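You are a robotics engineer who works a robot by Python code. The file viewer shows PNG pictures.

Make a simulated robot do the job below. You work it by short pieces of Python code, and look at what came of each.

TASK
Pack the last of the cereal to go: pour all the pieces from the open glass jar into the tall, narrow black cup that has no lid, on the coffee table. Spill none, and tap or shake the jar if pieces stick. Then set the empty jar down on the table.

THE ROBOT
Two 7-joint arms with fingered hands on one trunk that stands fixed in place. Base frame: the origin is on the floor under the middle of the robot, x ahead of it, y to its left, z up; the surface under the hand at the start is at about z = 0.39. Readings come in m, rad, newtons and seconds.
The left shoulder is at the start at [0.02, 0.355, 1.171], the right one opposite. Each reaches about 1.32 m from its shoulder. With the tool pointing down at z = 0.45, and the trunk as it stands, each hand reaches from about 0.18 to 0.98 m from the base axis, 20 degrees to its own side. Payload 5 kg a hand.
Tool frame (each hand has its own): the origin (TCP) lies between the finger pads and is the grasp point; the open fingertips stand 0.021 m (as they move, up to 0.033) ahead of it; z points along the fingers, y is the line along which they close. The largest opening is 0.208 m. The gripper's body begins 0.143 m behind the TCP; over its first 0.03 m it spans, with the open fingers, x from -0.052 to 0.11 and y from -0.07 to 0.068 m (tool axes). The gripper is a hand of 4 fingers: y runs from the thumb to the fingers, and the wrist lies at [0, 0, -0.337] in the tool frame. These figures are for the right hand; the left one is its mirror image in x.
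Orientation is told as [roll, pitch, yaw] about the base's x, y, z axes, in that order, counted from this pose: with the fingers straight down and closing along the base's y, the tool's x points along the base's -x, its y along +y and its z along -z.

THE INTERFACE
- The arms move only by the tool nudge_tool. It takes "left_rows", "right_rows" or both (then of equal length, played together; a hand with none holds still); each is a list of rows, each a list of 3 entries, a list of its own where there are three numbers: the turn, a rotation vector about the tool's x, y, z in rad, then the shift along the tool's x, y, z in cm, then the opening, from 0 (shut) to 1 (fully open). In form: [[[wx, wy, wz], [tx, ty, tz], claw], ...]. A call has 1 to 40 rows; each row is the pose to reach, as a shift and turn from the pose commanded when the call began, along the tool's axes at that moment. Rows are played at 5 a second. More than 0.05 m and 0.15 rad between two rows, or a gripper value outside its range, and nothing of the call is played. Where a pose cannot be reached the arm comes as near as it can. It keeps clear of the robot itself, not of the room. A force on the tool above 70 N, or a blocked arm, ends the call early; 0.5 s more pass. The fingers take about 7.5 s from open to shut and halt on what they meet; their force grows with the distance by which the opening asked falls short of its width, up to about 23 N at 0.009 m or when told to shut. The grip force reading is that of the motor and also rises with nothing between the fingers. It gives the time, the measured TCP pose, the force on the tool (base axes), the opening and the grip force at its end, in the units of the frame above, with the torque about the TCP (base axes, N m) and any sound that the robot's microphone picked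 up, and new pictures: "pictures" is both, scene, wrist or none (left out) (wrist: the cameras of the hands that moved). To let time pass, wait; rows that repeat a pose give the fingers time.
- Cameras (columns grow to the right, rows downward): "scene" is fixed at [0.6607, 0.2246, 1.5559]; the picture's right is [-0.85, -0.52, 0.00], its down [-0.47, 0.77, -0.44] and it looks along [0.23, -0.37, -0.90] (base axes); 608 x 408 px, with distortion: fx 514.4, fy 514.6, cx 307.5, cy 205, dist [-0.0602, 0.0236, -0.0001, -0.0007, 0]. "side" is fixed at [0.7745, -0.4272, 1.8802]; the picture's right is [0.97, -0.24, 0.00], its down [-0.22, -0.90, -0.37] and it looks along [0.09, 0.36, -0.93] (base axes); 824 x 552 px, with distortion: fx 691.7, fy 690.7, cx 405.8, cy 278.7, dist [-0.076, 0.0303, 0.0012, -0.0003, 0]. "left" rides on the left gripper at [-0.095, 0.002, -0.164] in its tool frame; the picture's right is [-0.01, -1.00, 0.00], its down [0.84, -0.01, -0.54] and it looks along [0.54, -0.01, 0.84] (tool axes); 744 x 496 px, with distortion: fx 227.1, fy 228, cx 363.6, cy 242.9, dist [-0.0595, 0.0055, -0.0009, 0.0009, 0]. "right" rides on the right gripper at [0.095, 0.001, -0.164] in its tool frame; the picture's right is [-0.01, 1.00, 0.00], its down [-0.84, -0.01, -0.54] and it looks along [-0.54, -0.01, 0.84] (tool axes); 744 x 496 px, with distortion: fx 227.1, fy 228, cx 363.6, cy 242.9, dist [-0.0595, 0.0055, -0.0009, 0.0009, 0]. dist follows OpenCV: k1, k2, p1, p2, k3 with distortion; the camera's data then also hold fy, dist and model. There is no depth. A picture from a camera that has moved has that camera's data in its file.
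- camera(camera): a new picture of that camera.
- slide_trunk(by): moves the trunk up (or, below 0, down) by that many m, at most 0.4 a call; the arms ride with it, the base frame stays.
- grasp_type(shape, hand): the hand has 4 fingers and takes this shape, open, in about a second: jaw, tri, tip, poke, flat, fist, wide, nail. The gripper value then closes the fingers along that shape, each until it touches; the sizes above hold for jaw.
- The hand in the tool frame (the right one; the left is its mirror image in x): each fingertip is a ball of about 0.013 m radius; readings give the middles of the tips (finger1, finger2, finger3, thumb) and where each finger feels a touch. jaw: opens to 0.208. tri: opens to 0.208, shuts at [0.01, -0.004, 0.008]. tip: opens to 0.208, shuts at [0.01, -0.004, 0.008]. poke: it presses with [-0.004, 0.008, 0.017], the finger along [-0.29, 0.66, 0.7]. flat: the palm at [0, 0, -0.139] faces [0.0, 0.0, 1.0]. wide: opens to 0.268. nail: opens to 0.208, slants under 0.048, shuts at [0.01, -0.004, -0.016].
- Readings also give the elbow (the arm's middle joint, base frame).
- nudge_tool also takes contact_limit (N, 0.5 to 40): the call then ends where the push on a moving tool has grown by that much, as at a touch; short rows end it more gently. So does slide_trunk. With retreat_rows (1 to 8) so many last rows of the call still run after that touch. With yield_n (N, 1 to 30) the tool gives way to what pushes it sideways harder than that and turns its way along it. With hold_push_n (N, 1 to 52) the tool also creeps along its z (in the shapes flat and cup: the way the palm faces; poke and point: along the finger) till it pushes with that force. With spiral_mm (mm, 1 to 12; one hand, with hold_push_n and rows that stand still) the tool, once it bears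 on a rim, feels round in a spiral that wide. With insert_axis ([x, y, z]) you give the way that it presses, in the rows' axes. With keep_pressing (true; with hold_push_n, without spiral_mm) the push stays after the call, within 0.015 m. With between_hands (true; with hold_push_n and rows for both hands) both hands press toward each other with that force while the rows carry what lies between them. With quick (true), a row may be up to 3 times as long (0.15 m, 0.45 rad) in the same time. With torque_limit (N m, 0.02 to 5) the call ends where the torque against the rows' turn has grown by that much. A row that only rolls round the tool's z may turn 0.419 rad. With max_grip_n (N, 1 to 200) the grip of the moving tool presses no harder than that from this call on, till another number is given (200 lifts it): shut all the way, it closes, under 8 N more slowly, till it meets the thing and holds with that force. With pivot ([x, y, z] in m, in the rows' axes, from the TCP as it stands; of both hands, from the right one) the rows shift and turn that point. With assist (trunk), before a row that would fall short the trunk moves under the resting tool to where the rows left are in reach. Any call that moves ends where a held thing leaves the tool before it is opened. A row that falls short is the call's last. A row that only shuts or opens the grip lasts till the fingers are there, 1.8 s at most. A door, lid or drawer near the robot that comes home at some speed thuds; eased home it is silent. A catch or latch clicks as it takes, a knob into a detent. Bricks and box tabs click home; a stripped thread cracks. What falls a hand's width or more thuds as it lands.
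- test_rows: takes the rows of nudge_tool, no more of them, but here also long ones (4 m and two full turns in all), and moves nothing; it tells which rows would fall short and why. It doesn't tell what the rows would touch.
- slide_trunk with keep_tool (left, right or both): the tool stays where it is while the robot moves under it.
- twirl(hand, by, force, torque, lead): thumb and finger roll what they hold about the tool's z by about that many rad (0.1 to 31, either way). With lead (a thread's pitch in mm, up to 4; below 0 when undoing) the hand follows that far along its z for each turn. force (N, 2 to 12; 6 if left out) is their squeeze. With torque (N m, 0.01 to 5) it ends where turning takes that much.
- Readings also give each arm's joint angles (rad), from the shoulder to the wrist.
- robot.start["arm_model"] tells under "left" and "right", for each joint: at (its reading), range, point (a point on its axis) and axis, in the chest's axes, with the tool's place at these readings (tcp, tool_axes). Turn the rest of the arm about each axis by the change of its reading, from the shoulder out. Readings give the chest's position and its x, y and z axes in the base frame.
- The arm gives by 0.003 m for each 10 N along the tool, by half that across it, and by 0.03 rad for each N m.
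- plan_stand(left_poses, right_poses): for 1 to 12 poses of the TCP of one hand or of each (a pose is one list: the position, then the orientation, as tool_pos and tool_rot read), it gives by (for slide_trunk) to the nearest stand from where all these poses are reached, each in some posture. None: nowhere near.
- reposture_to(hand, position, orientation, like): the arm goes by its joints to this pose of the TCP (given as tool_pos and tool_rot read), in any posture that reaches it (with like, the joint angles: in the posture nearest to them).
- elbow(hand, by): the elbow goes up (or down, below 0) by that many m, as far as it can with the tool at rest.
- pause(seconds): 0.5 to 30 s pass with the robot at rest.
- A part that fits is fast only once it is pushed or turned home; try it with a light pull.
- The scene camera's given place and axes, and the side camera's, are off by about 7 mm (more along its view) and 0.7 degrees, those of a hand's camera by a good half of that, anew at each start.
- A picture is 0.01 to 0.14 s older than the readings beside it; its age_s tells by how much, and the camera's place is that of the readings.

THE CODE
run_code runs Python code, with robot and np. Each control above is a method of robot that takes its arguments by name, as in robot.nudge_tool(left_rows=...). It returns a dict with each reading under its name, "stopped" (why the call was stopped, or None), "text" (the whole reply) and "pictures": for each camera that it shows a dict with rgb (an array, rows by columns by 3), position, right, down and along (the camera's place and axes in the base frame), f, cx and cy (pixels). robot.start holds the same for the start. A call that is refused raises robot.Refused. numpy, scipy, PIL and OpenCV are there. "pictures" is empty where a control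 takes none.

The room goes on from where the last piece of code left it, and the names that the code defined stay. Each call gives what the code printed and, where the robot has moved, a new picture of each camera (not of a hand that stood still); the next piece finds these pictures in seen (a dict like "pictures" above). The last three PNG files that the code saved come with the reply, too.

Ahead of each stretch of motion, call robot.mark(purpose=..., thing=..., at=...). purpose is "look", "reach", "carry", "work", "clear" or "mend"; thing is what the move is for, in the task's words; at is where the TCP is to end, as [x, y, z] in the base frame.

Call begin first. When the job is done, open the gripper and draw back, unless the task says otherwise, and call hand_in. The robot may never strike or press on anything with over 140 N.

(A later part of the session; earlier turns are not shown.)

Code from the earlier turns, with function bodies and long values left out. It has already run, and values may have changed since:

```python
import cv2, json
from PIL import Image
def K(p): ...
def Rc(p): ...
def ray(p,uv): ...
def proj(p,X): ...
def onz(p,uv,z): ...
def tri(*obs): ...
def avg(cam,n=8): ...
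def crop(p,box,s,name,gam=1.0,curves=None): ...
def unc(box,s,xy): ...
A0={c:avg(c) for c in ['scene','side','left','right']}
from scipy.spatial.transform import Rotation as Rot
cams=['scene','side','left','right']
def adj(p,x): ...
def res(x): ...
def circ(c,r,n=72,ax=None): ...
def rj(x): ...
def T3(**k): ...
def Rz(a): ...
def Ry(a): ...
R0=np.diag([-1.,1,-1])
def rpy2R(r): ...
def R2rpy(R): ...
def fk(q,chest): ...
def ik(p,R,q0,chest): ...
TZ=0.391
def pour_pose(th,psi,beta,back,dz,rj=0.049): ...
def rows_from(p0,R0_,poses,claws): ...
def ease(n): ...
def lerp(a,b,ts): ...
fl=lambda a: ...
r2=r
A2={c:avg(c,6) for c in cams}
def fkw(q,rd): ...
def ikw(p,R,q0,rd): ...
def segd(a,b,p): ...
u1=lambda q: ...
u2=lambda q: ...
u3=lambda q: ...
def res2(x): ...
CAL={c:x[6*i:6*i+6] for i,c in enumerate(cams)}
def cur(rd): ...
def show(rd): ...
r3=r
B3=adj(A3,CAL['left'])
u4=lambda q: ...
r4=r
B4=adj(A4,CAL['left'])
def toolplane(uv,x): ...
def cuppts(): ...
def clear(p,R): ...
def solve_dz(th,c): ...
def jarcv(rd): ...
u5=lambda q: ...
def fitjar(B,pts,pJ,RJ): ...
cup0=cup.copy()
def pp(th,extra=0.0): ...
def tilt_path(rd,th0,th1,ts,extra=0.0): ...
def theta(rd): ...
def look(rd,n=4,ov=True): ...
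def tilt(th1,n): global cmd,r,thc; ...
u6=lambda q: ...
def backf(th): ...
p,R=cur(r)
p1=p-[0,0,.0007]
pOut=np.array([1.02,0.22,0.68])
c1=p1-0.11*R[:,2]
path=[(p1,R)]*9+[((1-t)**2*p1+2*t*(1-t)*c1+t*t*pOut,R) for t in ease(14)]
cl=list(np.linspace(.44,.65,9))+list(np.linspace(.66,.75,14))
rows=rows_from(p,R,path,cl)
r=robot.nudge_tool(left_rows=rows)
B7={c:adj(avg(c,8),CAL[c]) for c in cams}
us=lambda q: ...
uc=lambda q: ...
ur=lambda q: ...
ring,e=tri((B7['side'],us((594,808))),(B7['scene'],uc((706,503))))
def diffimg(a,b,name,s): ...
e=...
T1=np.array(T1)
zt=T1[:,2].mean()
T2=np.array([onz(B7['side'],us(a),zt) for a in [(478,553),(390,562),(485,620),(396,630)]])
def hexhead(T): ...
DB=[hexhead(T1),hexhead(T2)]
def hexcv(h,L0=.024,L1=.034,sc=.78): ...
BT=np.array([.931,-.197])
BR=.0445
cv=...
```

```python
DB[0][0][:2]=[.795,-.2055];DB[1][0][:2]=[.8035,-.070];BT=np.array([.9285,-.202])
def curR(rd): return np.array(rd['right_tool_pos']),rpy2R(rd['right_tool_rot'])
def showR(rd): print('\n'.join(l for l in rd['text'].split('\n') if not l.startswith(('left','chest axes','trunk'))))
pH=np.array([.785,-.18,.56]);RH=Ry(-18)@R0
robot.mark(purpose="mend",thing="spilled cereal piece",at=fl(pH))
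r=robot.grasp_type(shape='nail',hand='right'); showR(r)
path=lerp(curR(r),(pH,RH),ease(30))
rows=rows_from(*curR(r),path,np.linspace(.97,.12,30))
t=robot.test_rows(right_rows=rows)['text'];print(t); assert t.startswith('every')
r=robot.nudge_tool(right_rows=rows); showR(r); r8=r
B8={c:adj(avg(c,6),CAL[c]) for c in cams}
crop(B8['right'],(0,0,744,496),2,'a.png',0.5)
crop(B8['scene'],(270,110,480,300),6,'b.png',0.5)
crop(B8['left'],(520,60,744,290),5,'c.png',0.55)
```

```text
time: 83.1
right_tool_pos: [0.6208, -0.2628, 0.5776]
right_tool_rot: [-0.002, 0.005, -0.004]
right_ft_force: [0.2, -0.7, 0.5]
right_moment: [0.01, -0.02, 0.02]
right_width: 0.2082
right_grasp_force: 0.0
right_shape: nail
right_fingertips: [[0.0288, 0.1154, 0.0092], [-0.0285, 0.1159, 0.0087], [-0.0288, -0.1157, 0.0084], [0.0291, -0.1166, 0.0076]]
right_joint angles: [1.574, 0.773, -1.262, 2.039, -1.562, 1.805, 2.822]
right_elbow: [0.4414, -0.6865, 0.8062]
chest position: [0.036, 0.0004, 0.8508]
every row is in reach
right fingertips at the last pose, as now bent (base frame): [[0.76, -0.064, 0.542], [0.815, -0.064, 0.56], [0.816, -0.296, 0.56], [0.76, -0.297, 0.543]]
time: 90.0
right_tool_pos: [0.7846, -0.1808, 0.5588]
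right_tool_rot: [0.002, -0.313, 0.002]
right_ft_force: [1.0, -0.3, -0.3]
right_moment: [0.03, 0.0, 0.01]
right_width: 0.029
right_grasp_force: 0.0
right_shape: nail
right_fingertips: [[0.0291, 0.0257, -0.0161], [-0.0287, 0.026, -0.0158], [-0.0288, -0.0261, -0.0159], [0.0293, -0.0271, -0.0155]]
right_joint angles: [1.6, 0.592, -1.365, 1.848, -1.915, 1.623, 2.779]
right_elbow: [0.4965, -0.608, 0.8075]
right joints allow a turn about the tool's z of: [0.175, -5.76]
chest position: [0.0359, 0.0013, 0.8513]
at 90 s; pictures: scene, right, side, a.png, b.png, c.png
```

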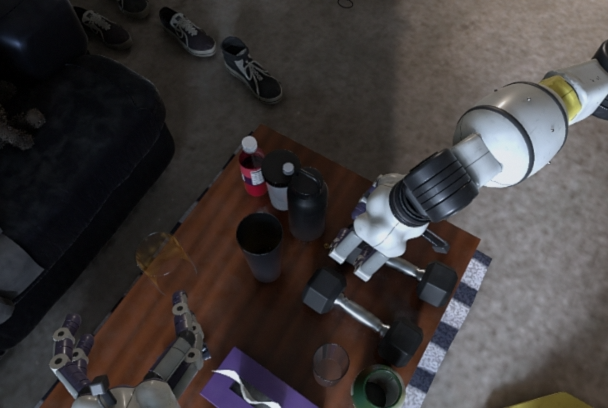

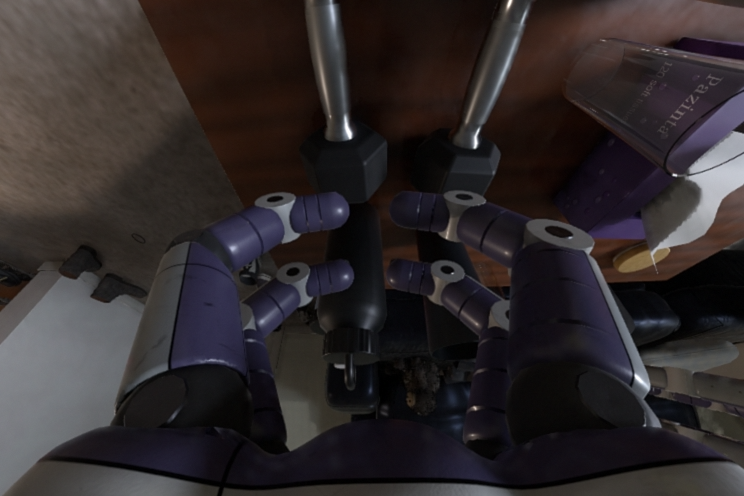

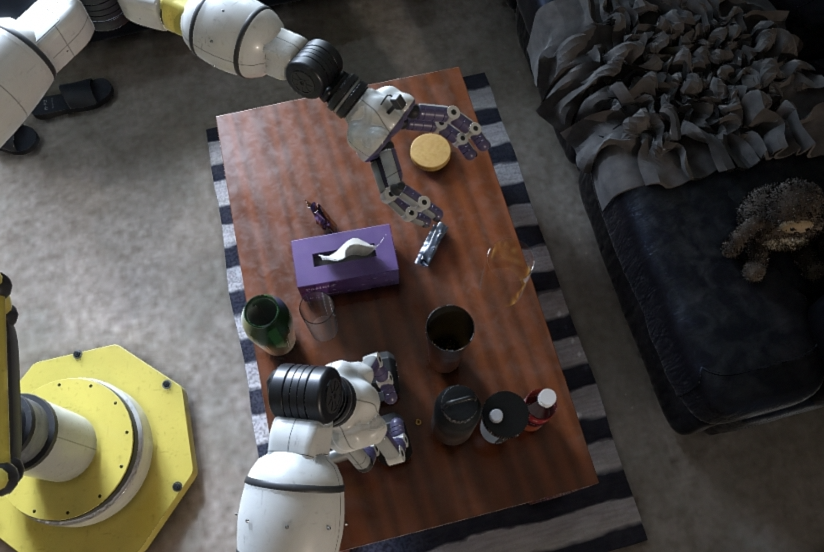

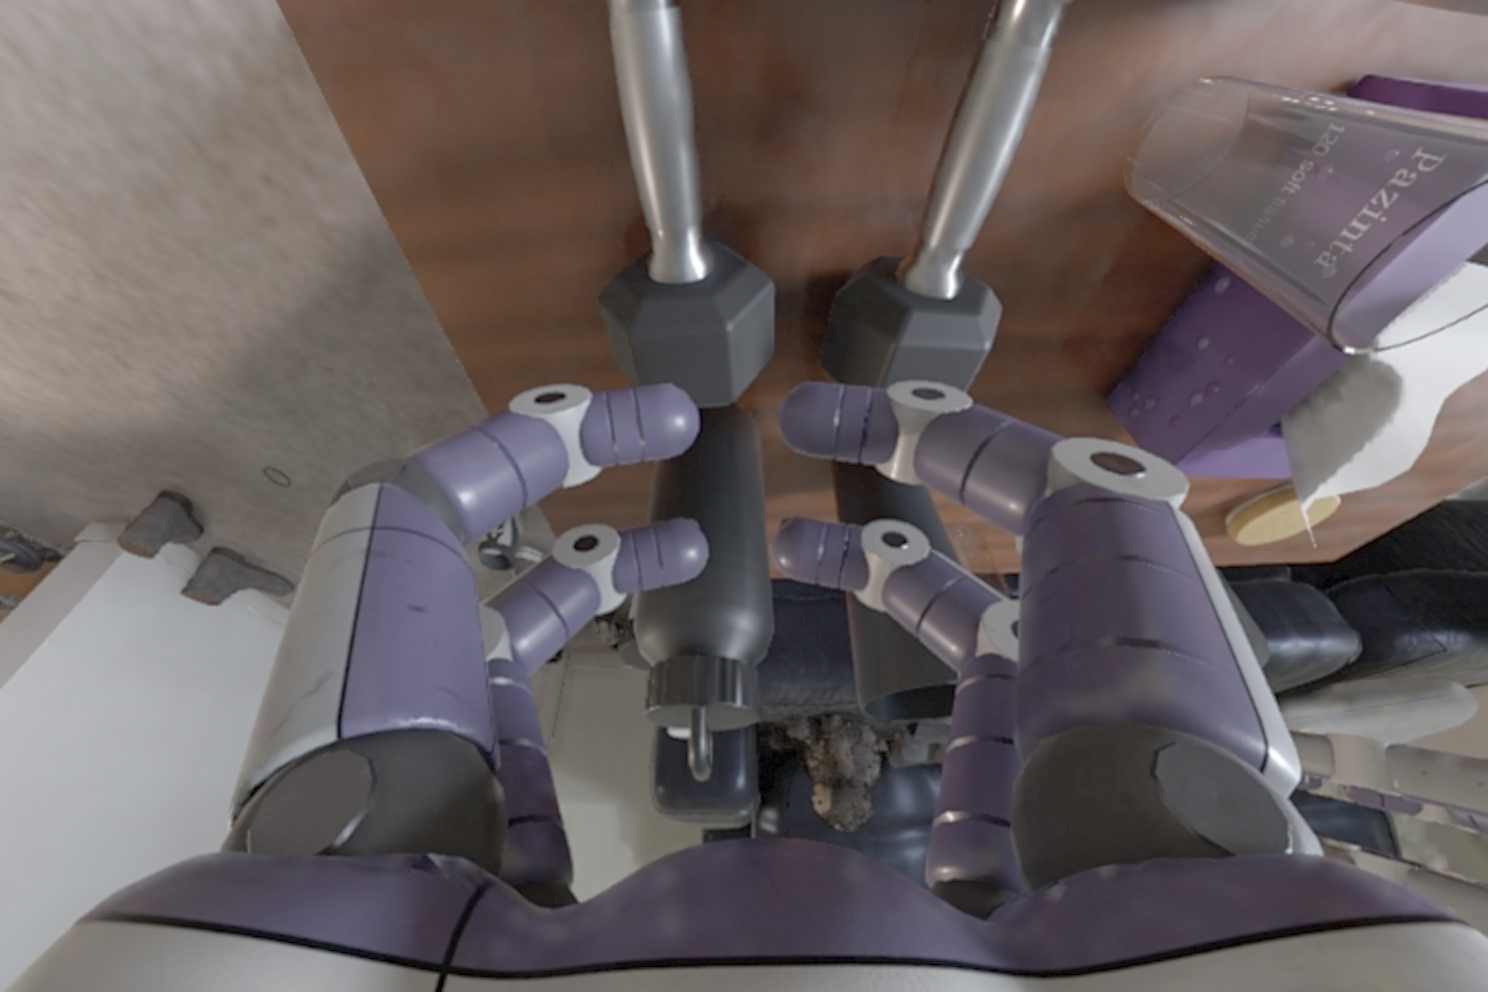

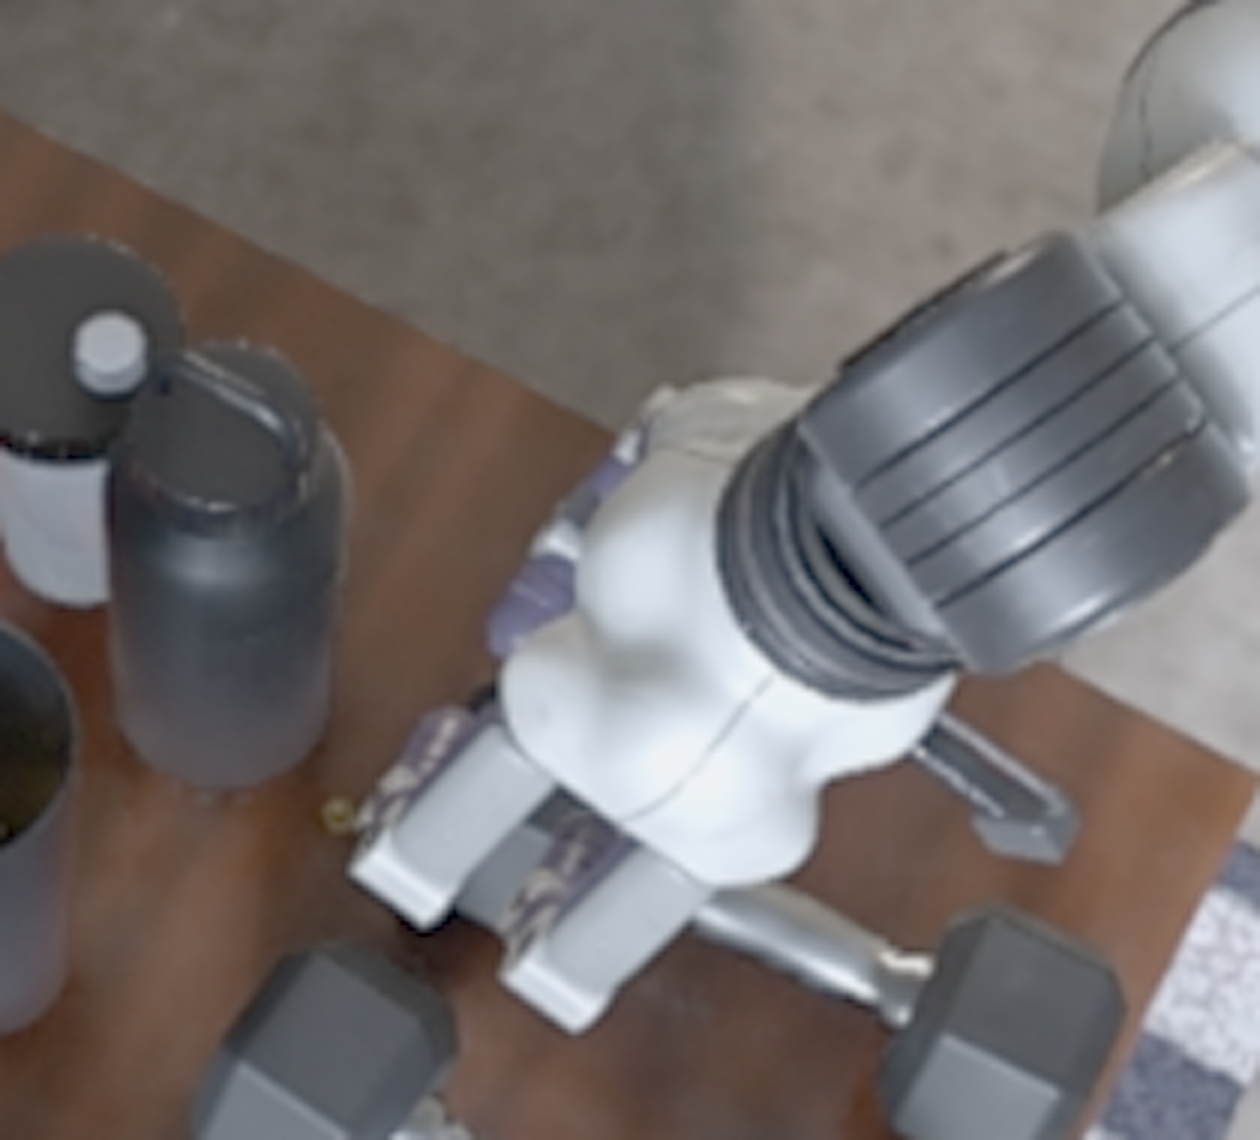

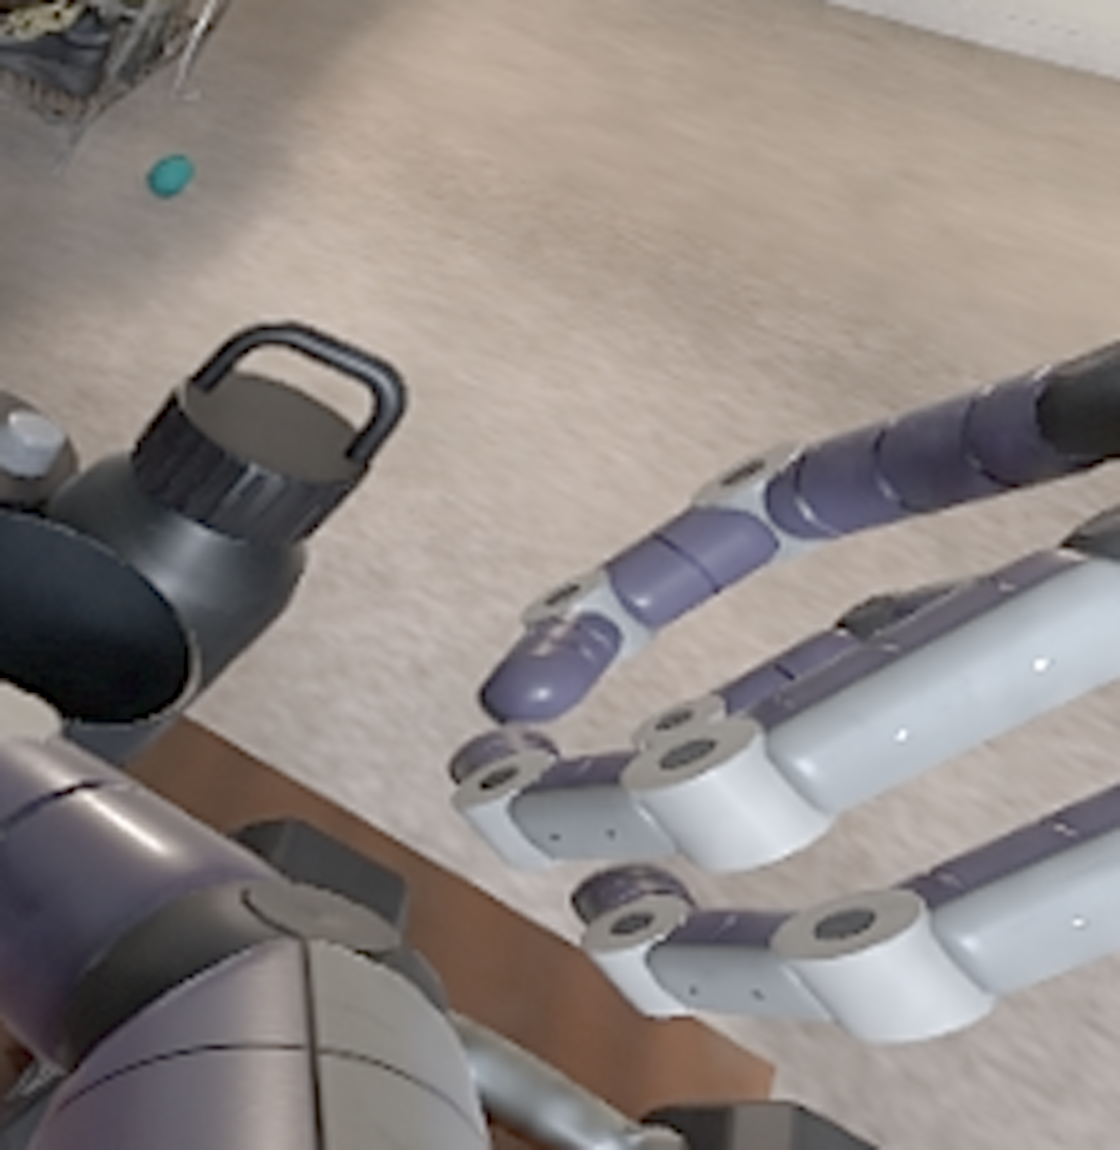

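```python
def toolray(B,pose,uv):
    o,d=ray(B,uv);return pose[1].T@(o-pose[0]),pose[1].T@d
def pairtri(B,pose,un,uf,sg=1):
    A=np.zeros((3,3));b=np.zeros(3)
    for uv,sh in((un,0),(uf,.058*sg)):
        o,d=toolray(B,pose,uv);o=o+[sh,0,0];M=np.eye(3)-np.outer(d,d);A+=M;b+=M@o
    return np.linalg.solve(A,b)
def onx(B,pose,uv,x):
    o,d=toolray(B,pose,uv);return o+d*(x-o[0])/d[0]
h=lambda q:unc((0,0),2,q); Bq=B8['right'];po=curR(r8)
print('nail distal',pairtri(Bq,po,h((551,398)),h((586,543))),pairtri(Bq,po,h((927,394)),h((895,540))))
print('nail tips',pairtri(Bq,po,h((663,420)),h((678,548))),pairtri(Bq,po,h((816,418)),h((804,548))))
for x_ in(.045,.048): print('mid',onx(Bq,po,h((1119,462)),x_),'edges',onx(Bq,po,h((1052,452)),x_),onx(Bq,po,h((1187,485)),x_),'base',onx(Bq,po,h((1220,800)),x_))
print('distal edges',onx(Bq,po,h((885,392)),.044),onx(Bq,po,h((972,403)),.044))
Bq=B7['right'];po=curR(r2)
print('open distal',pairtri(Bq,po,(197,202),(229,272)),pairtri(Bq,po,ur((1130,387)),ur((1012,674))),'mid',onx(Bq,po,(585,237),.047))
print('jaw .133',pairtri(B3,cur(r3),u4((130,582)),u4((200,795)),-1),pairtri(B3,cur(r3),u4((955,597)),u4((908,803)),-1),'mid',onx(B3,cur(r3),(160,235),-.047))
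print('jaw .089',pairtri(B4,cur(r4),u4((208,576)),u4((260,788)),-1),pairtri(B4,cur(r4),u4((875,594)),u4((852,796)),-1),'mid',onx(B4,cur(r4),(183,230),-.047))
crop(B8['side'],(250,330,450,500),6,'a.png',0.6)
```

```text
nail distal [ 0.0418 -0.0579 -0.0296] [ 0.0413  0.0595 -0.0288]
nail tips [ 0.0278 -0.0253 -0.0162] [ 0.0285  0.0275 -0.0176]
mid [ 0.045   0.0832 -0.0787] edges [ 0.045   0.0705 -0.0739] [ 0.045   0.0911 -0.0884] base [ 0.045   0.045  -0.1451]
mid [ 0.048   0.0778 -0.0839] edges [ 0.048   0.0659 -0.0795] [ 0.048   0.0853 -0.093 ] base [ 0.048   0.042  -0.1462]
distal edges [ 0.044   0.0439 -0.0338] [ 0.044   0.0665 -0.0426]
open distal [ 0.0429 -0.11   -0.0304] [ 0.0434  0.1093 -0.0285] mid [ 0.047   0.0891 -0.0839]
jaw .133 [-0.0461  0.0928 -0.0286] [-0.0422 -0.0927 -0.024 ] mid [-0.047   0.0943 -0.082 ]
jaw .089 [-0.0458  0.0777 -0.023 ] [-0.0409 -0.0775 -0.0172] mid [-0.047   0.0858 -0.0757]
at 90 s; pictures: a.png
```

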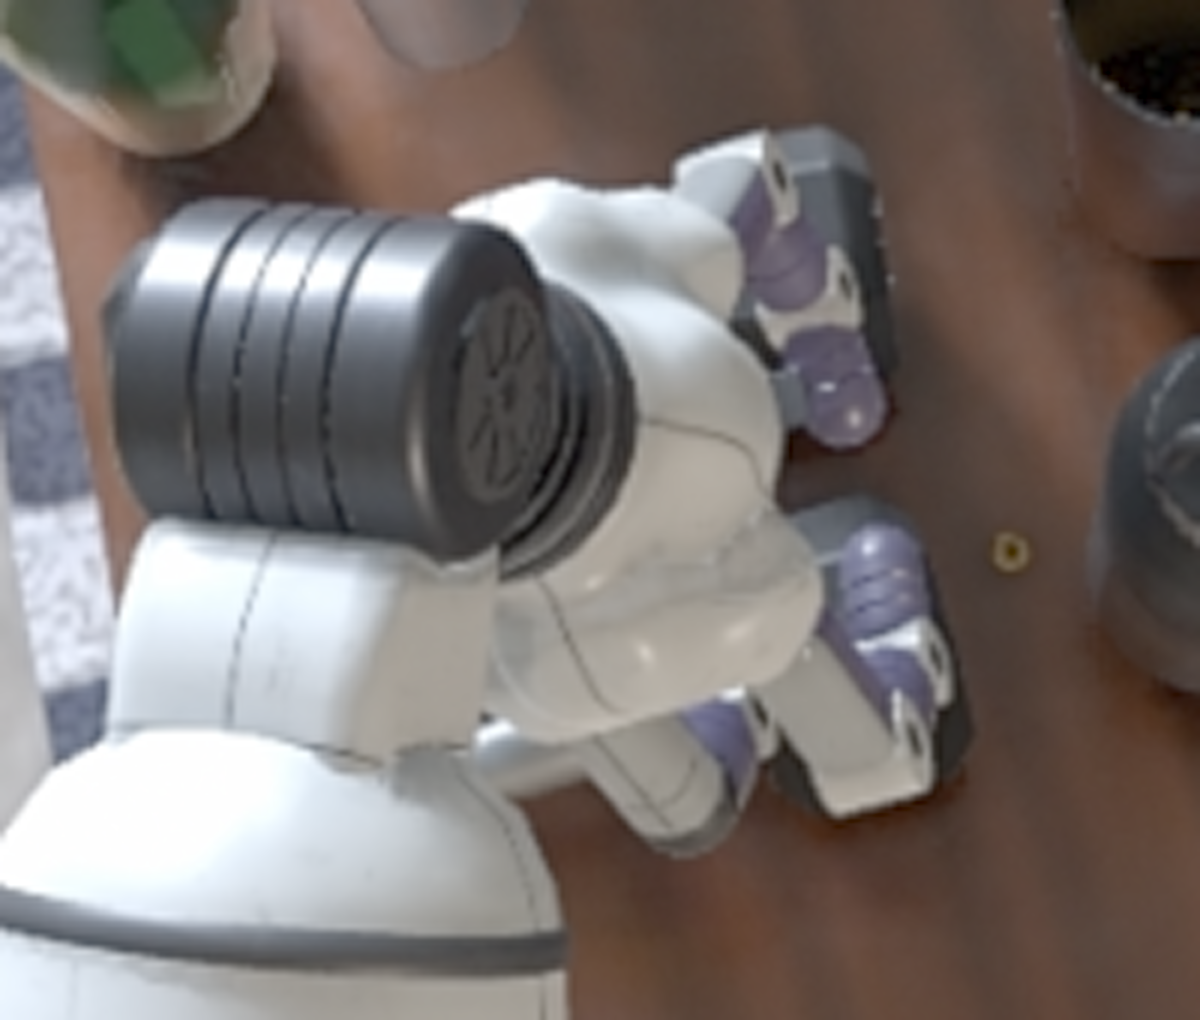

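```python
CF={'open':[(.117,.008),(.110,-.029),(.092,-.081)],'j170':[(.098,.008),(.103,-.028),(.095,-.082)],'j133':[(.079,.008),(.093,-.026),(.095,-.081)],'j89':[(.057,.008),(.0775,-.021),(.088,-.075)],
'j25':[(.026,.008),(.051,-.018),(.074,-.07)],'j0':[(.013,.008),(.039,-.018),(.066,-.068)],'nail':[(.026,-.016),(.0587,-.029),(.083,-.079)],'flat':[(.062,.022),(.061,-.015),(.06,-.07)],'wide':[(.148,-.012),(.135,-.046),(.106,-.092)]}
def handpts(cf):
    P=[]
    for sx in(1,-1):
      for sy in(1,-1):
        n=np.array([[.029*sx,y*sy,z,rr] for (y,z),rr in zip(CF[cf]+[(.054,-.15)],(.013,.015,.018,.02))])
        for a,b,k in zip(n[:-1],n[1:],(4,6,8)): P+=[a+(b-a)*t for t in np.arange(k)/k]
    for x_ in(-.03,0,.03):
      for y_ in(-.045,-.02,0,.02,.045):
        for z_ in(-.163,-.19): P.append([x_,y_,z_,.026])
    P+=[[0,0,z_,.045] for z_ in(-.22,-.25,-.28)]+[[0,0,-.337,.068],[.095,0,-.168,.02],[.07,0,-.175,.015]]
    return np.array(P)
HP={k:handpts(k) for k in CF}
def sd_hex(P,hh):
    c,a,b,ap=hh;Q=P-c;u=np.abs(Q@a);v=np.abs(Q@b);w=np.abs(Q[...,2])
    dh=np.maximum(w,v*.866+w*.5)-ap;dl=u-.035
    d=np.hypot(np.maximum(dh,0),np.maximum(dl,0))+np.minimum(np.maximum(dh,dl),0)
    return np.maximum(d,(dh+dl+.008)*.707)
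def sd_cyl(P,c,r0,r1,z1):
    rr=r0+(r1-r0)*np.clip((P[...,2]-TZ)/(z1-TZ),0,1);dr=np.hypot(P[...,0]-c[0],P[...,1]-c[1])-rr;dz=P[...,2]-z1
    return np.hypot(np.maximum(dr,0),np.maximum(dz,0))+np.minimum(np.maximum(dr,dz),0)
def sd_seg(P,a,b,rr):
    t=np.clip((P-a)@(b-a)/((b-a)@(b-a)),0,1);return np.linalg.norm(P-a-t[...,None]*(b-a),axis=-1)-rr
DBN=[(d[0]-.197*d[1],)+tuple(d[1:]) for d in DB]
ON=['db1','db2','db1n','db2n','h1','h2','bottle','bottlecap','cup','shaker','red','glass','vase','box']
def sd_all(P):
    box=np.linalg.norm(np.maximum(np.abs(P-[.786,.203,.43])-[.115,.063,.055],0),axis=-1)
    return np.stack([sd_hex(P,d) for d in DB+DBN]+[sd_seg(P,a[0],b[0],.016) for a,b in zip(DB,DBN)]+[sd_cyl(P,BT,BR,BR,.58),sd_cyl(P,BT,.037,.037,.66),sd_cyl(P,cup0,.033,.0465,.616),sd_cyl(P,(1.018,-.222),.038,.048,.56),sd_cyl(P,(1.094,-.225),.034,.034,.6),sd_cyl(P,(.706,.073),.033,.038,.542),sd_cyl(P,(.6,.072),.055,.055,.596),box],-1)
def hclear(cf,p,R,det=False):
    H=HP[cf];P=H[:,:3]@R.T+p;d=sd_all(P)-H[:,3:4]
    if det: return {k:round(float(v),4) for k,v in zip(ON,d.min(0)) if v<.04}
    return d.min()
rng=np.random.default_rng(0)
def Rof(v): return Rot.from_rotvec(np.c_[v[:,1],v[:,2],0*v[:,0]]).as_matrix()@Rot.from_euler('z',v[:,:1]).as_matrix()@R0
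def score_tip(cf,fi,tips,v):
    H=HP[cf];R=Rof(v);rel=np.einsum('nij,kj->nki',R,H[:,:3]-H[fi*18,:3]);out=np.inf
    for t in tips:
        P=rel+t;d=(sd_all(P).min(-1)-H[:,3]).min(1)
        zt_=P[...,2]-H[:,3]-TZ; zt_[:,fi*18:fi*18+4]+=.02
        out=np.minimum(out,np.minimum(d,zt_.min(1)))
    return out
def opt(f,lim=1.2,n=1200,it=5):
    v=rng.uniform(-1,1,(n,3))*[np.pi,lim,lim];s=f(v)
    for k in range(it):
        i=np.argsort(-s)[:10];w=np.repeat(v[i],20,0)+rng.normal(0,.12*.6**k,(200,3));v=np.r_[v[i],w];s=np.r_[s[i],f(w)]
    i=s.argmax();return s[i],v[i]
import time;t0=time.time()
for cf in CF:
    s_,v=opt(lambda v:score_tip(cf,0,[np.array([.859,-.165,.406])],v));print(cf,round(s_,4),np.degrees(v).round(0))
print(time.time()-t0)
```

```text
open 0.0112 [-98. -35.  17.]
j170 0.0057 [ 18. -27. -32.]
j133 0.005 [ 19. -14. -29.]
j89 0.0008 [ 14.  -3. -41.]
j25 -0.0088 [-13.   0. -66.]
j0 -0.0046 [ 42.  19. -61.]
nail -0.0127 [-11.   5. -58.]
flat 0.0046 [-87. -54.   4.]
wide 0.0115 [-101.  -29.   26.]
1.2461748123168945
at 90 s; pictures: none, as the robot has not moved
```

```python
def score_pinch(cf,xy,v):
    H=HP[cf];c=(H[0,:3]+H[18,:3])/2
    R=Rot.from_euler('z',v[:,:1]).as_matrix()@Rot.from_euler('y',-np.abs(v[:,1:2])).as_matrix()@R0
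    P=np.einsum('nij,kj->nki',R,H[:,:3]-c)+[xy[0],xy[1],TZ+.013]
    return (sd_all(P).min(-1)-H[:,3]).min(1)
g=np.array([[a,b,0] for a in np.radians(np.arange(-180,180,10)) for b in np.radians([3,12,25,40])])
xs=np.arange(.82,.93,.02)
print('      ',xs)
for y in np.arange(-.33,.06,.02):
    print('%.2f'%y,'  '.join('%4.0f(%4d,%2d)'%(s_.max()*1000,*np.degrees(g[s_.argmax(),:2]).round()) for s_ in [score_pinch('nail',(x_,y),g) for x_ in xs]))
for nm,tips in (('-y',[np.array([.857,y,.406]) for y in np.arange(-.16,-.30,-.02)]),('+y',[np.array([x_,y,.406]) for x_,y in zip(np.linspace(.859,.875,8),np.linspace(-.195,0,8))])):
  for cf in('open','wide','flat','j170'):
    for fi in(0,1,2,3):
        s_,v=opt(lambda v:score_tip(cf,fi,tips,v),n=900);R=Rof(v[None])[0];print(nm,cf,fi,round(s_,4),np.degrees(v).round(0),'z',R[:,2].round(2),'x',R[:,0].round(2))
```

```text
[0.82 0.84 0.86 0.88 0.9  0.92]
-0.33   51( -80, 3)    48( -80, 3)    34( -70, 3)    30( -70, 3)    29(  70,40)    26(  80,40)
-0.31   32( -90, 3)    30( -90, 3)    23( -80, 3)    13( -70, 3)    11(  80,40)     8(  90,40)
-0.29   17( -90, 3)    14( -90, 3)     5( -90, 3)    -1( -80, 3)    -4(  70,40)   -10(  80,40)
-0.27    5( -90, 3)    -3( -90, 3)    -8( -90, 3)   -15(  60,40)   -21(  70,40)   -24(-130, 3)
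-0.25  -11( -90, 3)   -20( -90, 3)   -26( -90, 3)   -29(-100, 3)   -30(  60,40)   -31(  80,40)
-0.23  -11( -30,40)   -17( -10,40)   -26( 160, 3)   -30(  30,40)   -31(  40,25)   -31(  70,40)
-0.21  -15( -20,12)   -10(  10,40)   -25(  10,40)   -32(  10,40)   -29(  20,40)   -30(  40,40)
-0.19  -10(  30,40)   -17(  10,40)   -21( -10,40)   -34( -10,40)   -30( -20,40)   -29( -50,40)
-0.17  -19(-130, 3)   -24(  20,40)   -28( -20,25)   -29(-180, 3)   -31( -50,25)   -31( -60,25)
-0.15  -16( 100, 3)   -20( 100, 3)   -23( 100, 3)   -28( 100, 3)   -31(  90, 3)   -34(  70, 3)
-0.13  -18(-110, 3)   -21( 120, 3)   -20( -50,25)   -28( 160, 3)   -30(  60, 3)   -34( -90,12)
-0.11  -10( -80,40)   -14( -70,40)   -18( -30,40)   -22( 160, 3)   -29( -90, 3)   -29( -90, 3)
-0.09  -11( -60,40)    -6( -30,40)   -11(   0,25)   -19(  10,40)   -30(-180, 3)   -28( -20,40)
-0.07  -19(-160, 3)    -9(   0,12)    -2(  10,25)   -14(  10,40)   -24(  20,40)   -23(  30,40)
-0.05  -12(  50,25)    -1(  30,40)    -5(   0,25)   -16(   0,40)   -26( -10,25)   -20( -10,40)
-0.03   -3(  70, 3)    -2(  30,40)   -10(  10,40)   -22( -20,12)   -26( -30,25)   -22( -40,25)
-0.01    3(  60, 3)    -6(  90, 3)   -14(  90, 3)   -20( -60,40)   -23( 170, 3)   -25( -60,40)
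0.01    3( 100,25)     0(  90,12)     0(  90, 3)    -5( 100, 3)    -9( -50,40)   -18( -60,40)
0.03   -2(  40,12)     8(  80,12)    17(  90, 3)     8(  90, 3)     2( -60,25)    -4( -70,25)
0.05   -7( -80, 3)     5(  80,25)    17(  90, 3)    13(  90, 3)     9( -60,25)     9( -80,25)
-y open 0 0.0028 [-92.  -4.  20.] z [-0.34 -0.06 -0.94] x [ 0.03  1.   -0.07]
-y open 1 0.0026 [95.  6. 20.] z [-0.34  0.11 -0.93] x [ 0.06 -0.99 -0.14]
-y open 2 0.0021 [-67.  73.  33.] z [-0.4   0.9  -0.17] x [-0.05  0.16  0.99]
-y open 3 0.0021 [ 88. -13.  20.] z [-0.34 -0.23 -0.91] x [ 0.   -0.97  0.24]
-y wide 0 0.0093 [-95. -11.  27.] z [-0.44 -0.19 -0.88] x [ 0.03  0.97 -0.23]
-y wide 1 0.0091 [94. 15. 27.] z [-0.44  0.25 -0.86] x [ 0.   -0.96 -0.28]
-y wide 2 0.0091 [-85.  17.  27.] z [-0.45  0.27 -0.85] x [-0.01  0.95  0.31]
-y wide 3 0.0093 [ 85. -11.  27.] z [-0.44 -0.19 -0.88] x [-0.03 -0.97  0.22]
-y flat 0 -0.0144 [-60.   3.  -4.] z [ 0.07  0.06 -1.  ] x [-0.5   0.87  0.02]
-y flat 1 -0.0085 [63. 76. -6.] z [ 0.08  0.97 -0.23] x [-0.4  -0.18 -0.9 ]
-y flat 2 -0.0035 [-72.  83.  23.] z [-0.27  0.96 -0.07] x [-0.06  0.06  1.  ]
-y flat 3 -0.011 [116. -62.  -2.] z [ 0.03 -0.89 -0.46] x [ 0.42 -0.41  0.81]
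-y j170 0 -0.0081 [-64. -34. -12.] z [ 0.2  -0.55 -0.81] x [-0.38  0.72 -0.58]
-y j170 1 -0.0037 [105.  65.  17.] z [-0.24  0.89 -0.39] x [ 0.11 -0.38 -0.92]
-y j170 2 -0.0023 [-82.  85.  10.] z [-0.12  0.99 -0.07] x [-0.03  0.07  1.  ]
-y j170 3 -0.0074 [73.  8. 13.] z [-0.22  0.14 -0.97] x [-0.31 -0.95 -0.06]
+y open 0 0.0011 [-95.   0.  20.] z [-0.33  0.   -0.94] x [ 0.08  1.   -0.02]
+y open 1 0.0003 [89. 27. 19.] z [-0.31  0.44 -0.84] x [-0.08 -0.9  -0.44]
+y open 2 0.0015 [-80.   7.  19.] z [-0.33  0.12 -0.94] x [-0.14  0.97  0.18]
+y open 3 0.0009 [85.  1. 20.] z [-0.34  0.02 -0.94] x [-0.09 -1.    0.01]
+y wide 0 0.0048 [-89.  -5.  19.] z [-0.33 -0.08 -0.94] x [-0.04  1.   -0.07]
+y wide 1 0.0082 [98. 21. 25.] z [-0.41  0.35 -0.84] x [ 0.05 -0.91 -0.4 ]
+y wide 2 0.0083 [-82.  21.  25.] z [-0.41  0.34 -0.85] x [-0.04  0.92  0.39]
+y wide 3 0.0051 [91. -4. 19.] z [-0.33 -0.06 -0.94] x [ 0.03 -1.    0.06]
+y flat 0 -0.0119 [-70. -52.   3.] z [-0.04 -0.79 -0.61] x [-0.37  0.58 -0.72]
+y flat 1 -0.012 [ 51.  53. -15.] z [ 0.22  0.79 -0.57] x [-0.52 -0.4  -0.76]
+y flat 2 -0.0097 [-120.   64.   -9.] z [ 0.12  0.9  -0.43] x [0.42 0.34 0.84]
+y flat 3 -0.012 [110. -52.   3.] z [-0.05 -0.79 -0.61] x [ 0.36 -0.59  0.72]
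+y j170 0 -0.0091 [-94.  -7.  13.] z [-0.22 -0.11 -0.97] x [ 0.05  0.99 -0.13]
+y j170 1 -0.0069 [108. -14.  15.] z [-0.25 -0.23 -0.94] x [ 0.33 -0.93  0.14]
+y j170 2 -0.0063 [-72. -12.  14.] z [-0.24 -0.2  -0.95] x [-0.32  0.94 -0.12]
+y j170 3 -0.0097 [85. -4. 13.] z [-0.23 -0.07 -0.97] x [-0.08 -0.99  0.09]
at 90 s; pictures: none, as the robot has not moved
```

```python
robot.mark(purpose="mend",thing="spilled cereal piece",at=[0.725,-0.19,0.47])
r=robot.grasp_type(shape='wide',hand='right'); showR(r); r9=r
B9=adj(avg('right',4),CAL['right'])
def handcv(cf,pose): return [(HP[cf][:72,:3]@pose[1].T+pose[0],(255,255,0))]
crop(B9,(0,0,744,496),2,'a.png',0.5,handcv('wide',curR(r)))
def Rx(a): return Rot.from_euler('x',a,degrees=True).as_matrix()
tips=[np.array([.857,y,.405]) for y in np.arange(-.15,-.30,-.01)]
for yw in(85,90):
  for lx in(-12,-8,-4):
    print(yw,lx,[(ly,round(min(hclear('wide',t-R@HP['wide'][54,:3],R) for t in tips),4)) for ly in(22,25,27,29,32) for R in [Rx(lx)@Ry(ly)@Rz(yw)@R0]])
```

```text
time: 90.9
right_tool_pos: [0.7846, -0.1808, 0.559]
right_tool_rot: [0.002, -0.313, 0.002]
right_ft_force: [-1.1, 0.4, 0.1]
right_moment: [0.01, -0.04, 0.0]
right_width: 0.262
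right_grasp_force: 0.0
right_shape: wide
right_fingertips: [[0.0288, 0.1438, -0.009], [-0.0299, 0.1442, -0.0085], [-0.0285, -0.1423, -0.0077], [0.0284, -0.1404, -0.0109]]
right_joint angles: [1.6, 0.592, -1.365, 1.848, -1.915, 1.623, 2.779]
right_elbow: [0.4965, -0.608, 0.8075]
chest position: [0.0359, 0.0013, 0.8513]
85 -12 [(22, np.float64(0.0033)), (25, np.float64(0.0063)), (27, np.float64(0.0081)), (29, np.float64(0.0068)), (32, np.float64(-0.0023))]
85 -8 [(22, np.float64(0.0032)), (25, np.float64(0.0061)), (27, np.float64(0.0081)), (29, np.float64(0.0068)), (32, np.float64(-0.001))]
85 -4 [(22, np.float64(0.0014)), (25, np.float64(0.0047)), (27, np.float64(0.007)), (29, np.float64(0.0068)), (32, np.float64(-0.0004))]
90 -12 [(22, np.float64(0.0042)), (25, np.float64(0.0075)), (27, np.float64(0.0081)), (29, np.float64(0.0069)), (32, np.float64(-0.0028))]
90 -8 [(22, np.float64(0.0049)), (25, np.float64(0.0077)), (27, np.float64(0.0081)), (29, np.float64(0.0069)), (32, np.float64(-0.0019))]
90 -4 [(22, np.float64(0.0052)), (25, np.float64(0.008)), (27, np.float64(0.0082)), (29, np.float64(0.0069)), (32, np.float64(-0.0019))]
at 91 s; pictures: scene, right, side, a.png
```

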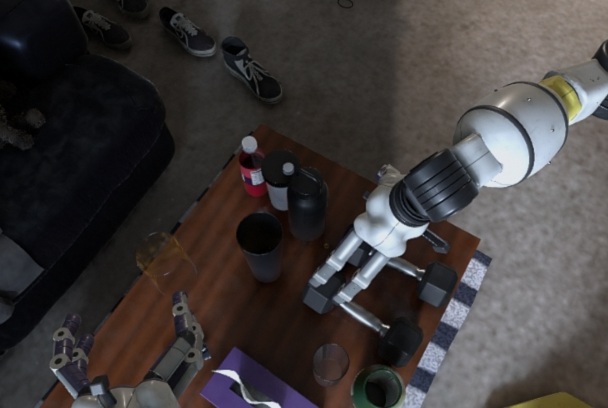

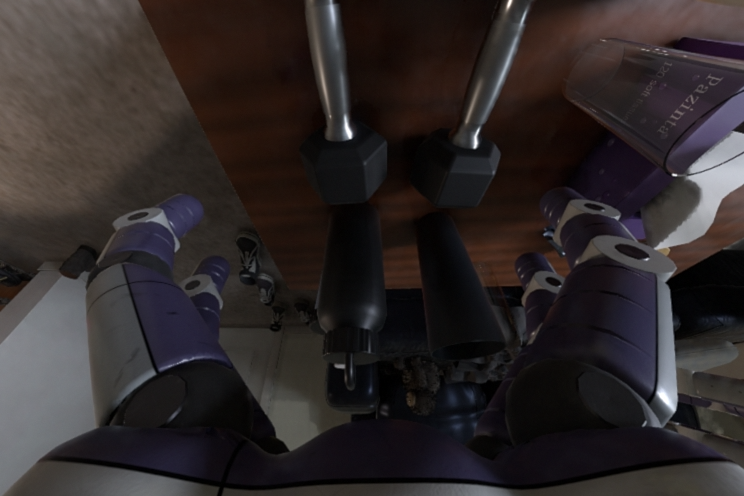

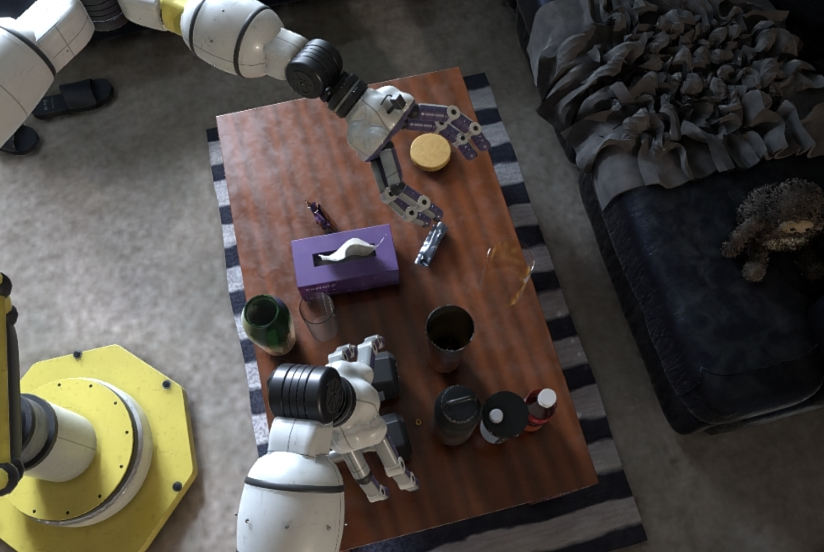

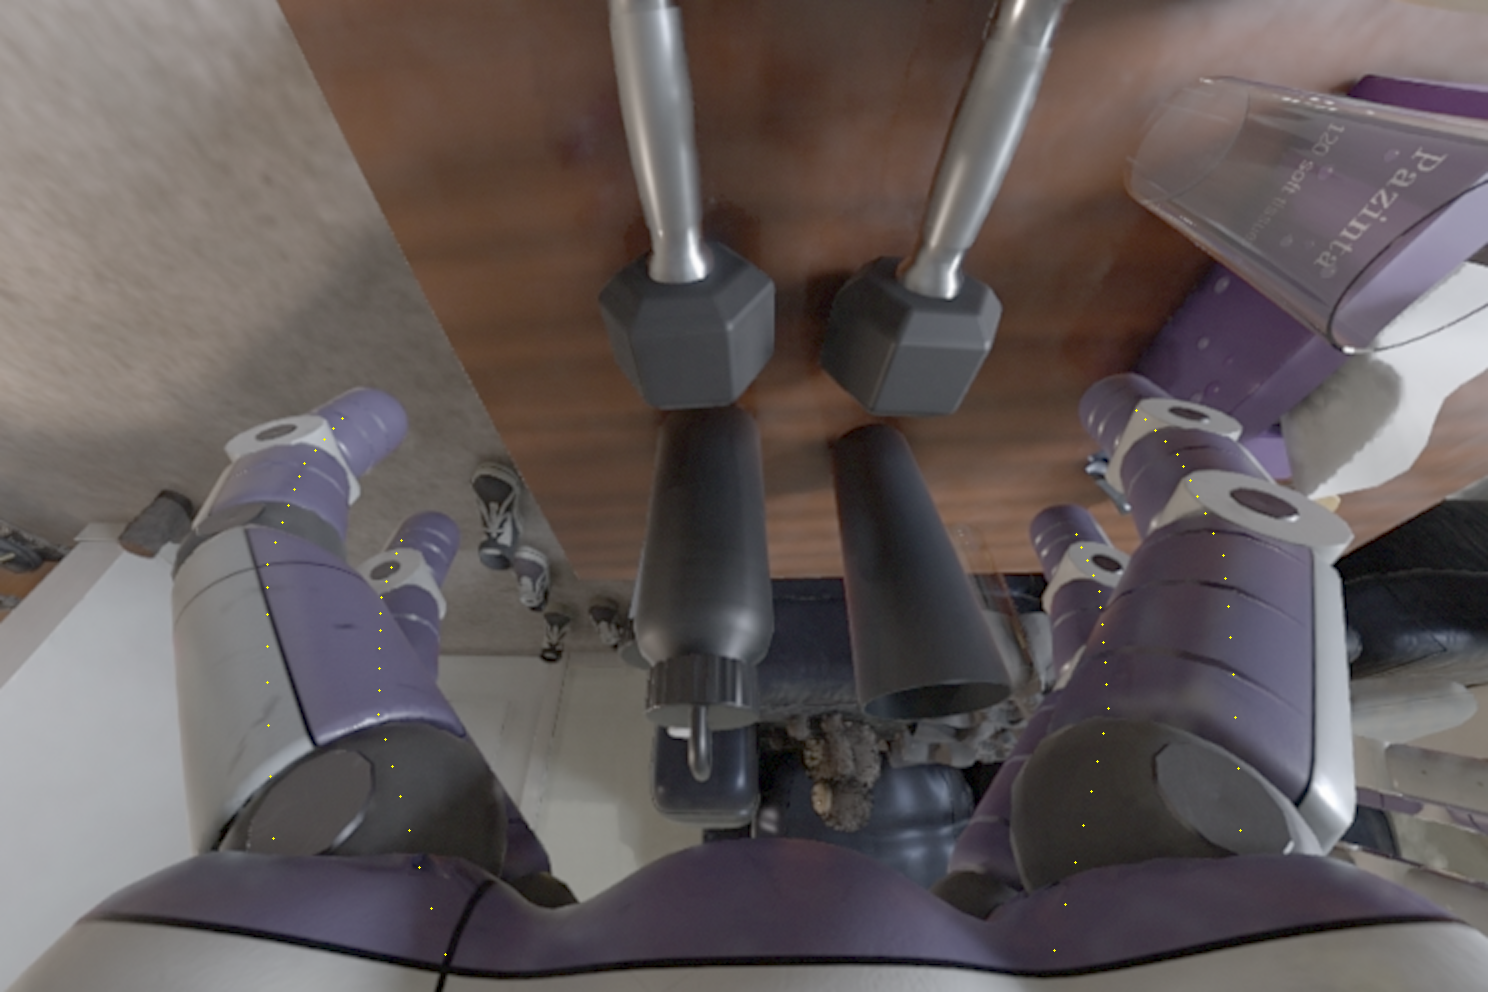

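```python
po=curR(r)
print(pairtri(B9,po,h((277,432)),h((386,570))),pairtri(B9,po,h((1188,414)),h((1105,563))),onx(B9,po,h((1264,504)),.046))
CF['wide']=[(.143,-.008),(.131,-.043),(.104,-.091)];HP['wide']=handpts('wide')
for ly in(21,23,25,27):
    RW=Rx(-6)@Ry(ly)@Rz(90)@R0;print(ly,[hclear('wide',t-RW@HP['wide'][54,:3],RW,True) for t in tips[0:7:6]])
RW=Rx(-6)@Ry(25)@Rz(90)@R0; f3=np.array(r['right_fingertips'][2])
tp=lambda t:(np.array(t)-RW@f3,RW)
hov=tp([.858,-.150,.50])
path=lerp(curR(r),hov,np.arange(1,13)/12)
print([round(hclear('wide',*a),3) for a in path])
full=path+[tp([.858,-.15,z]) for z in(.45,.405)]+[tp([.857,y,.405]) for y in(-.2,-.25,-.3)]
print(robot.test_rows(right_rows=rows_from(*curR(r),full,1))['text'], hov[0]-.337*RW[:,2])
```

```text
[ 0.0434 -0.1278 -0.0501] [ 0.0417  0.1325 -0.0448] [ 0.046   0.0994 -0.097 ]
21 [{'db1': 0.008, 'db2': 0.0247, 'db1n': 0.0258, 'h1': 0.0327, 'bottle': 0.0107, 'bottlecap': 0.0182}, {'db1': 0.0076, 'db1n': 0.0198, 'h1': 0.0325, 'bottle': 0.0108, 'bottlecap': 0.0183}]
23 [{'db1': 0.0102, 'db2': 0.0254, 'db1n': 0.035, 'h1': 0.0334, 'bottle': 0.0094, 'bottlecap': 0.0169}, {'db1': 0.0095, 'db1n': 0.029, 'h1': 0.0335, 'bottle': 0.0095, 'bottlecap': 0.017}]
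25 [{'db1': 0.0124, 'db2': 0.026, 'h1': 0.034, 'bottle': 0.0081, 'bottlecap': 0.0156}, {'db1': 0.0115, 'db1n': 0.038, 'h1': 0.0345, 'bottle': 0.0082, 'bottlecap': 0.0157}]
27 [{'db1': 0.0139, 'db2': 0.0266, 'h1': 0.0347, 'bottle': 0.0062, 'bottlecap': 0.0137}, {'db1': 0.0138, 'h1': 0.0353, 'bottle': 0.0061, 'bottlecap': 0.0136}]
[np.float64(0.069), np.float64(0.074), np.float64(0.068), np.float64(0.052), np.float64(0.035), np.float64(0.019), np.float64(0.005), np.float64(-0.006), np.float64(-0.01), np.float64(-0.004), np.float64(0.009), np.float64(0.006)]
every row is in reach
right fingertips at the last pose, as now bent (base frame): [[0.599, -0.344, 0.533], [0.599, -0.286, 0.527], [0.858, -0.299, 0.406], [0.857, -0.356, 0.416]] [ 0.8682 -0.1409  0.8596]
at 91 s; pictures: scene, side
```

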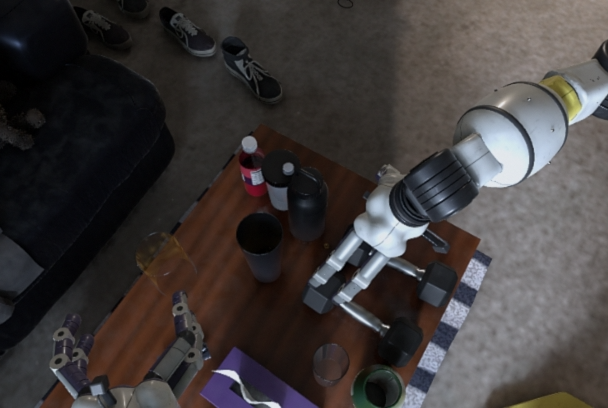

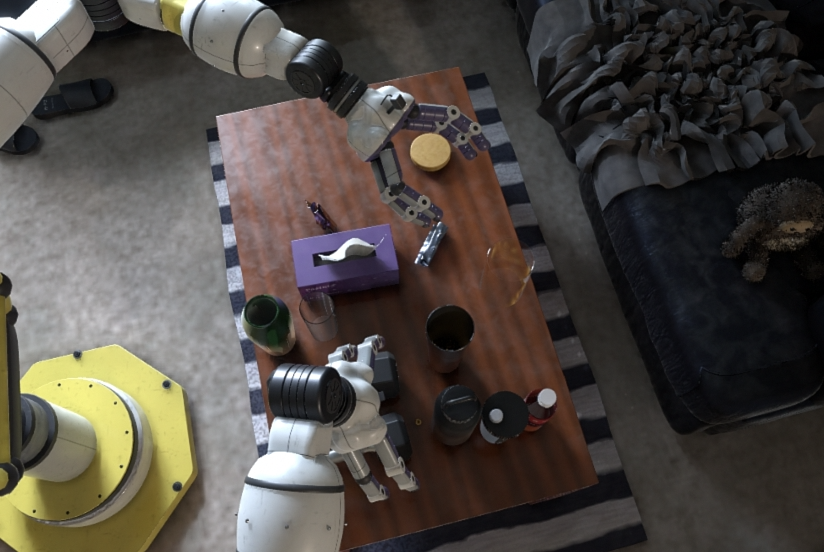

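```python
RW=Rx(-6)@Ry(23)@Rz(90)@R0
hov=tp([.847,-.150,.505])
ts=ease(22); path=[(p+np.array([-.042,0,.012])*np.sin(np.pi*t),R) for t,(p,R) in zip(ts,lerp(curR(r),hov,ts))]
cl=[round(float(hclear('wide',*a)),3) for a in path];print(cl);assert min(cl)>.014
rows=rows_from(*curR(r),path,1)
robot.mark(purpose="mend",thing="spilled cereal piece",at=fl(hov[0]))
r=robot.nudge_tool(right_rows=rows); showR(r); cmdR=hov
def tipsR(rd): p,R=curR(rd); return np.array(rd['right_fingertips'])@R.T+p
print(tipsR(r))
def obscv(): return [(hexcv(DB[0]),(255,0,0)),(hexcv(DB[1]),(255,0,0))]+[(circ([*BT,z],rr),(0,255,0)) for z,rr in((.395,BR),(.48,BR),(.56,BR))]+[(circ(ring,.007,16),(0,255,255))]
Bh={c:adj(avg(c,5),CAL[c]) for c in['right','left']}; r10=r
crop(Bh['right'],(60,60,460,400),4,'a.png',0.45,obscv())
```

```text
[0.071, 0.069, 0.068, 0.068, 0.071, 0.071, 0.069, 0.073, 0.066, 0.062, 0.059, 0.049, 0.04, 0.033, 0.028, 0.027, 0.027, 0.029, 0.024, 0.021, 0.019, 0.019]
time: 95.8
right_tool_pos: [0.714, -0.1724, 0.5575]
right_tool_rot: [0.398, 0.101, 1.57]
right_ft_force: [0.1, 0.4, 0.0]
right_moment: [-0.03, -0.03, 0.0]
right_width: 0.2672
right_grasp_force: 0.1
right_shape: wide
right_fingertips: [[0.029, 0.1473, -0.011], [-0.0284, 0.1468, -0.0115], [-0.0295, -0.147, -0.0124], [0.0284, -0.1466, -0.0148]]
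right_joint angles: [1.799, 0.368, -1.674, 1.332, -1.199, 1.826, 1.007]
right_elbow: [0.5422, -0.5031, 0.8853]
right joints allow a turn about the tool's z of: [2.094, -4.014]
chest position: [0.0359, 0.0005, 0.8515]
[[ 0.5825 -0.1944  0.6273]
 [ 0.5832 -0.1372  0.6218]
 [ 0.8543 -0.1478  0.5092]
 [ 0.8549 -0.2051  0.5174]]
at 96 s; pictures: scene, right, side, a.png
```

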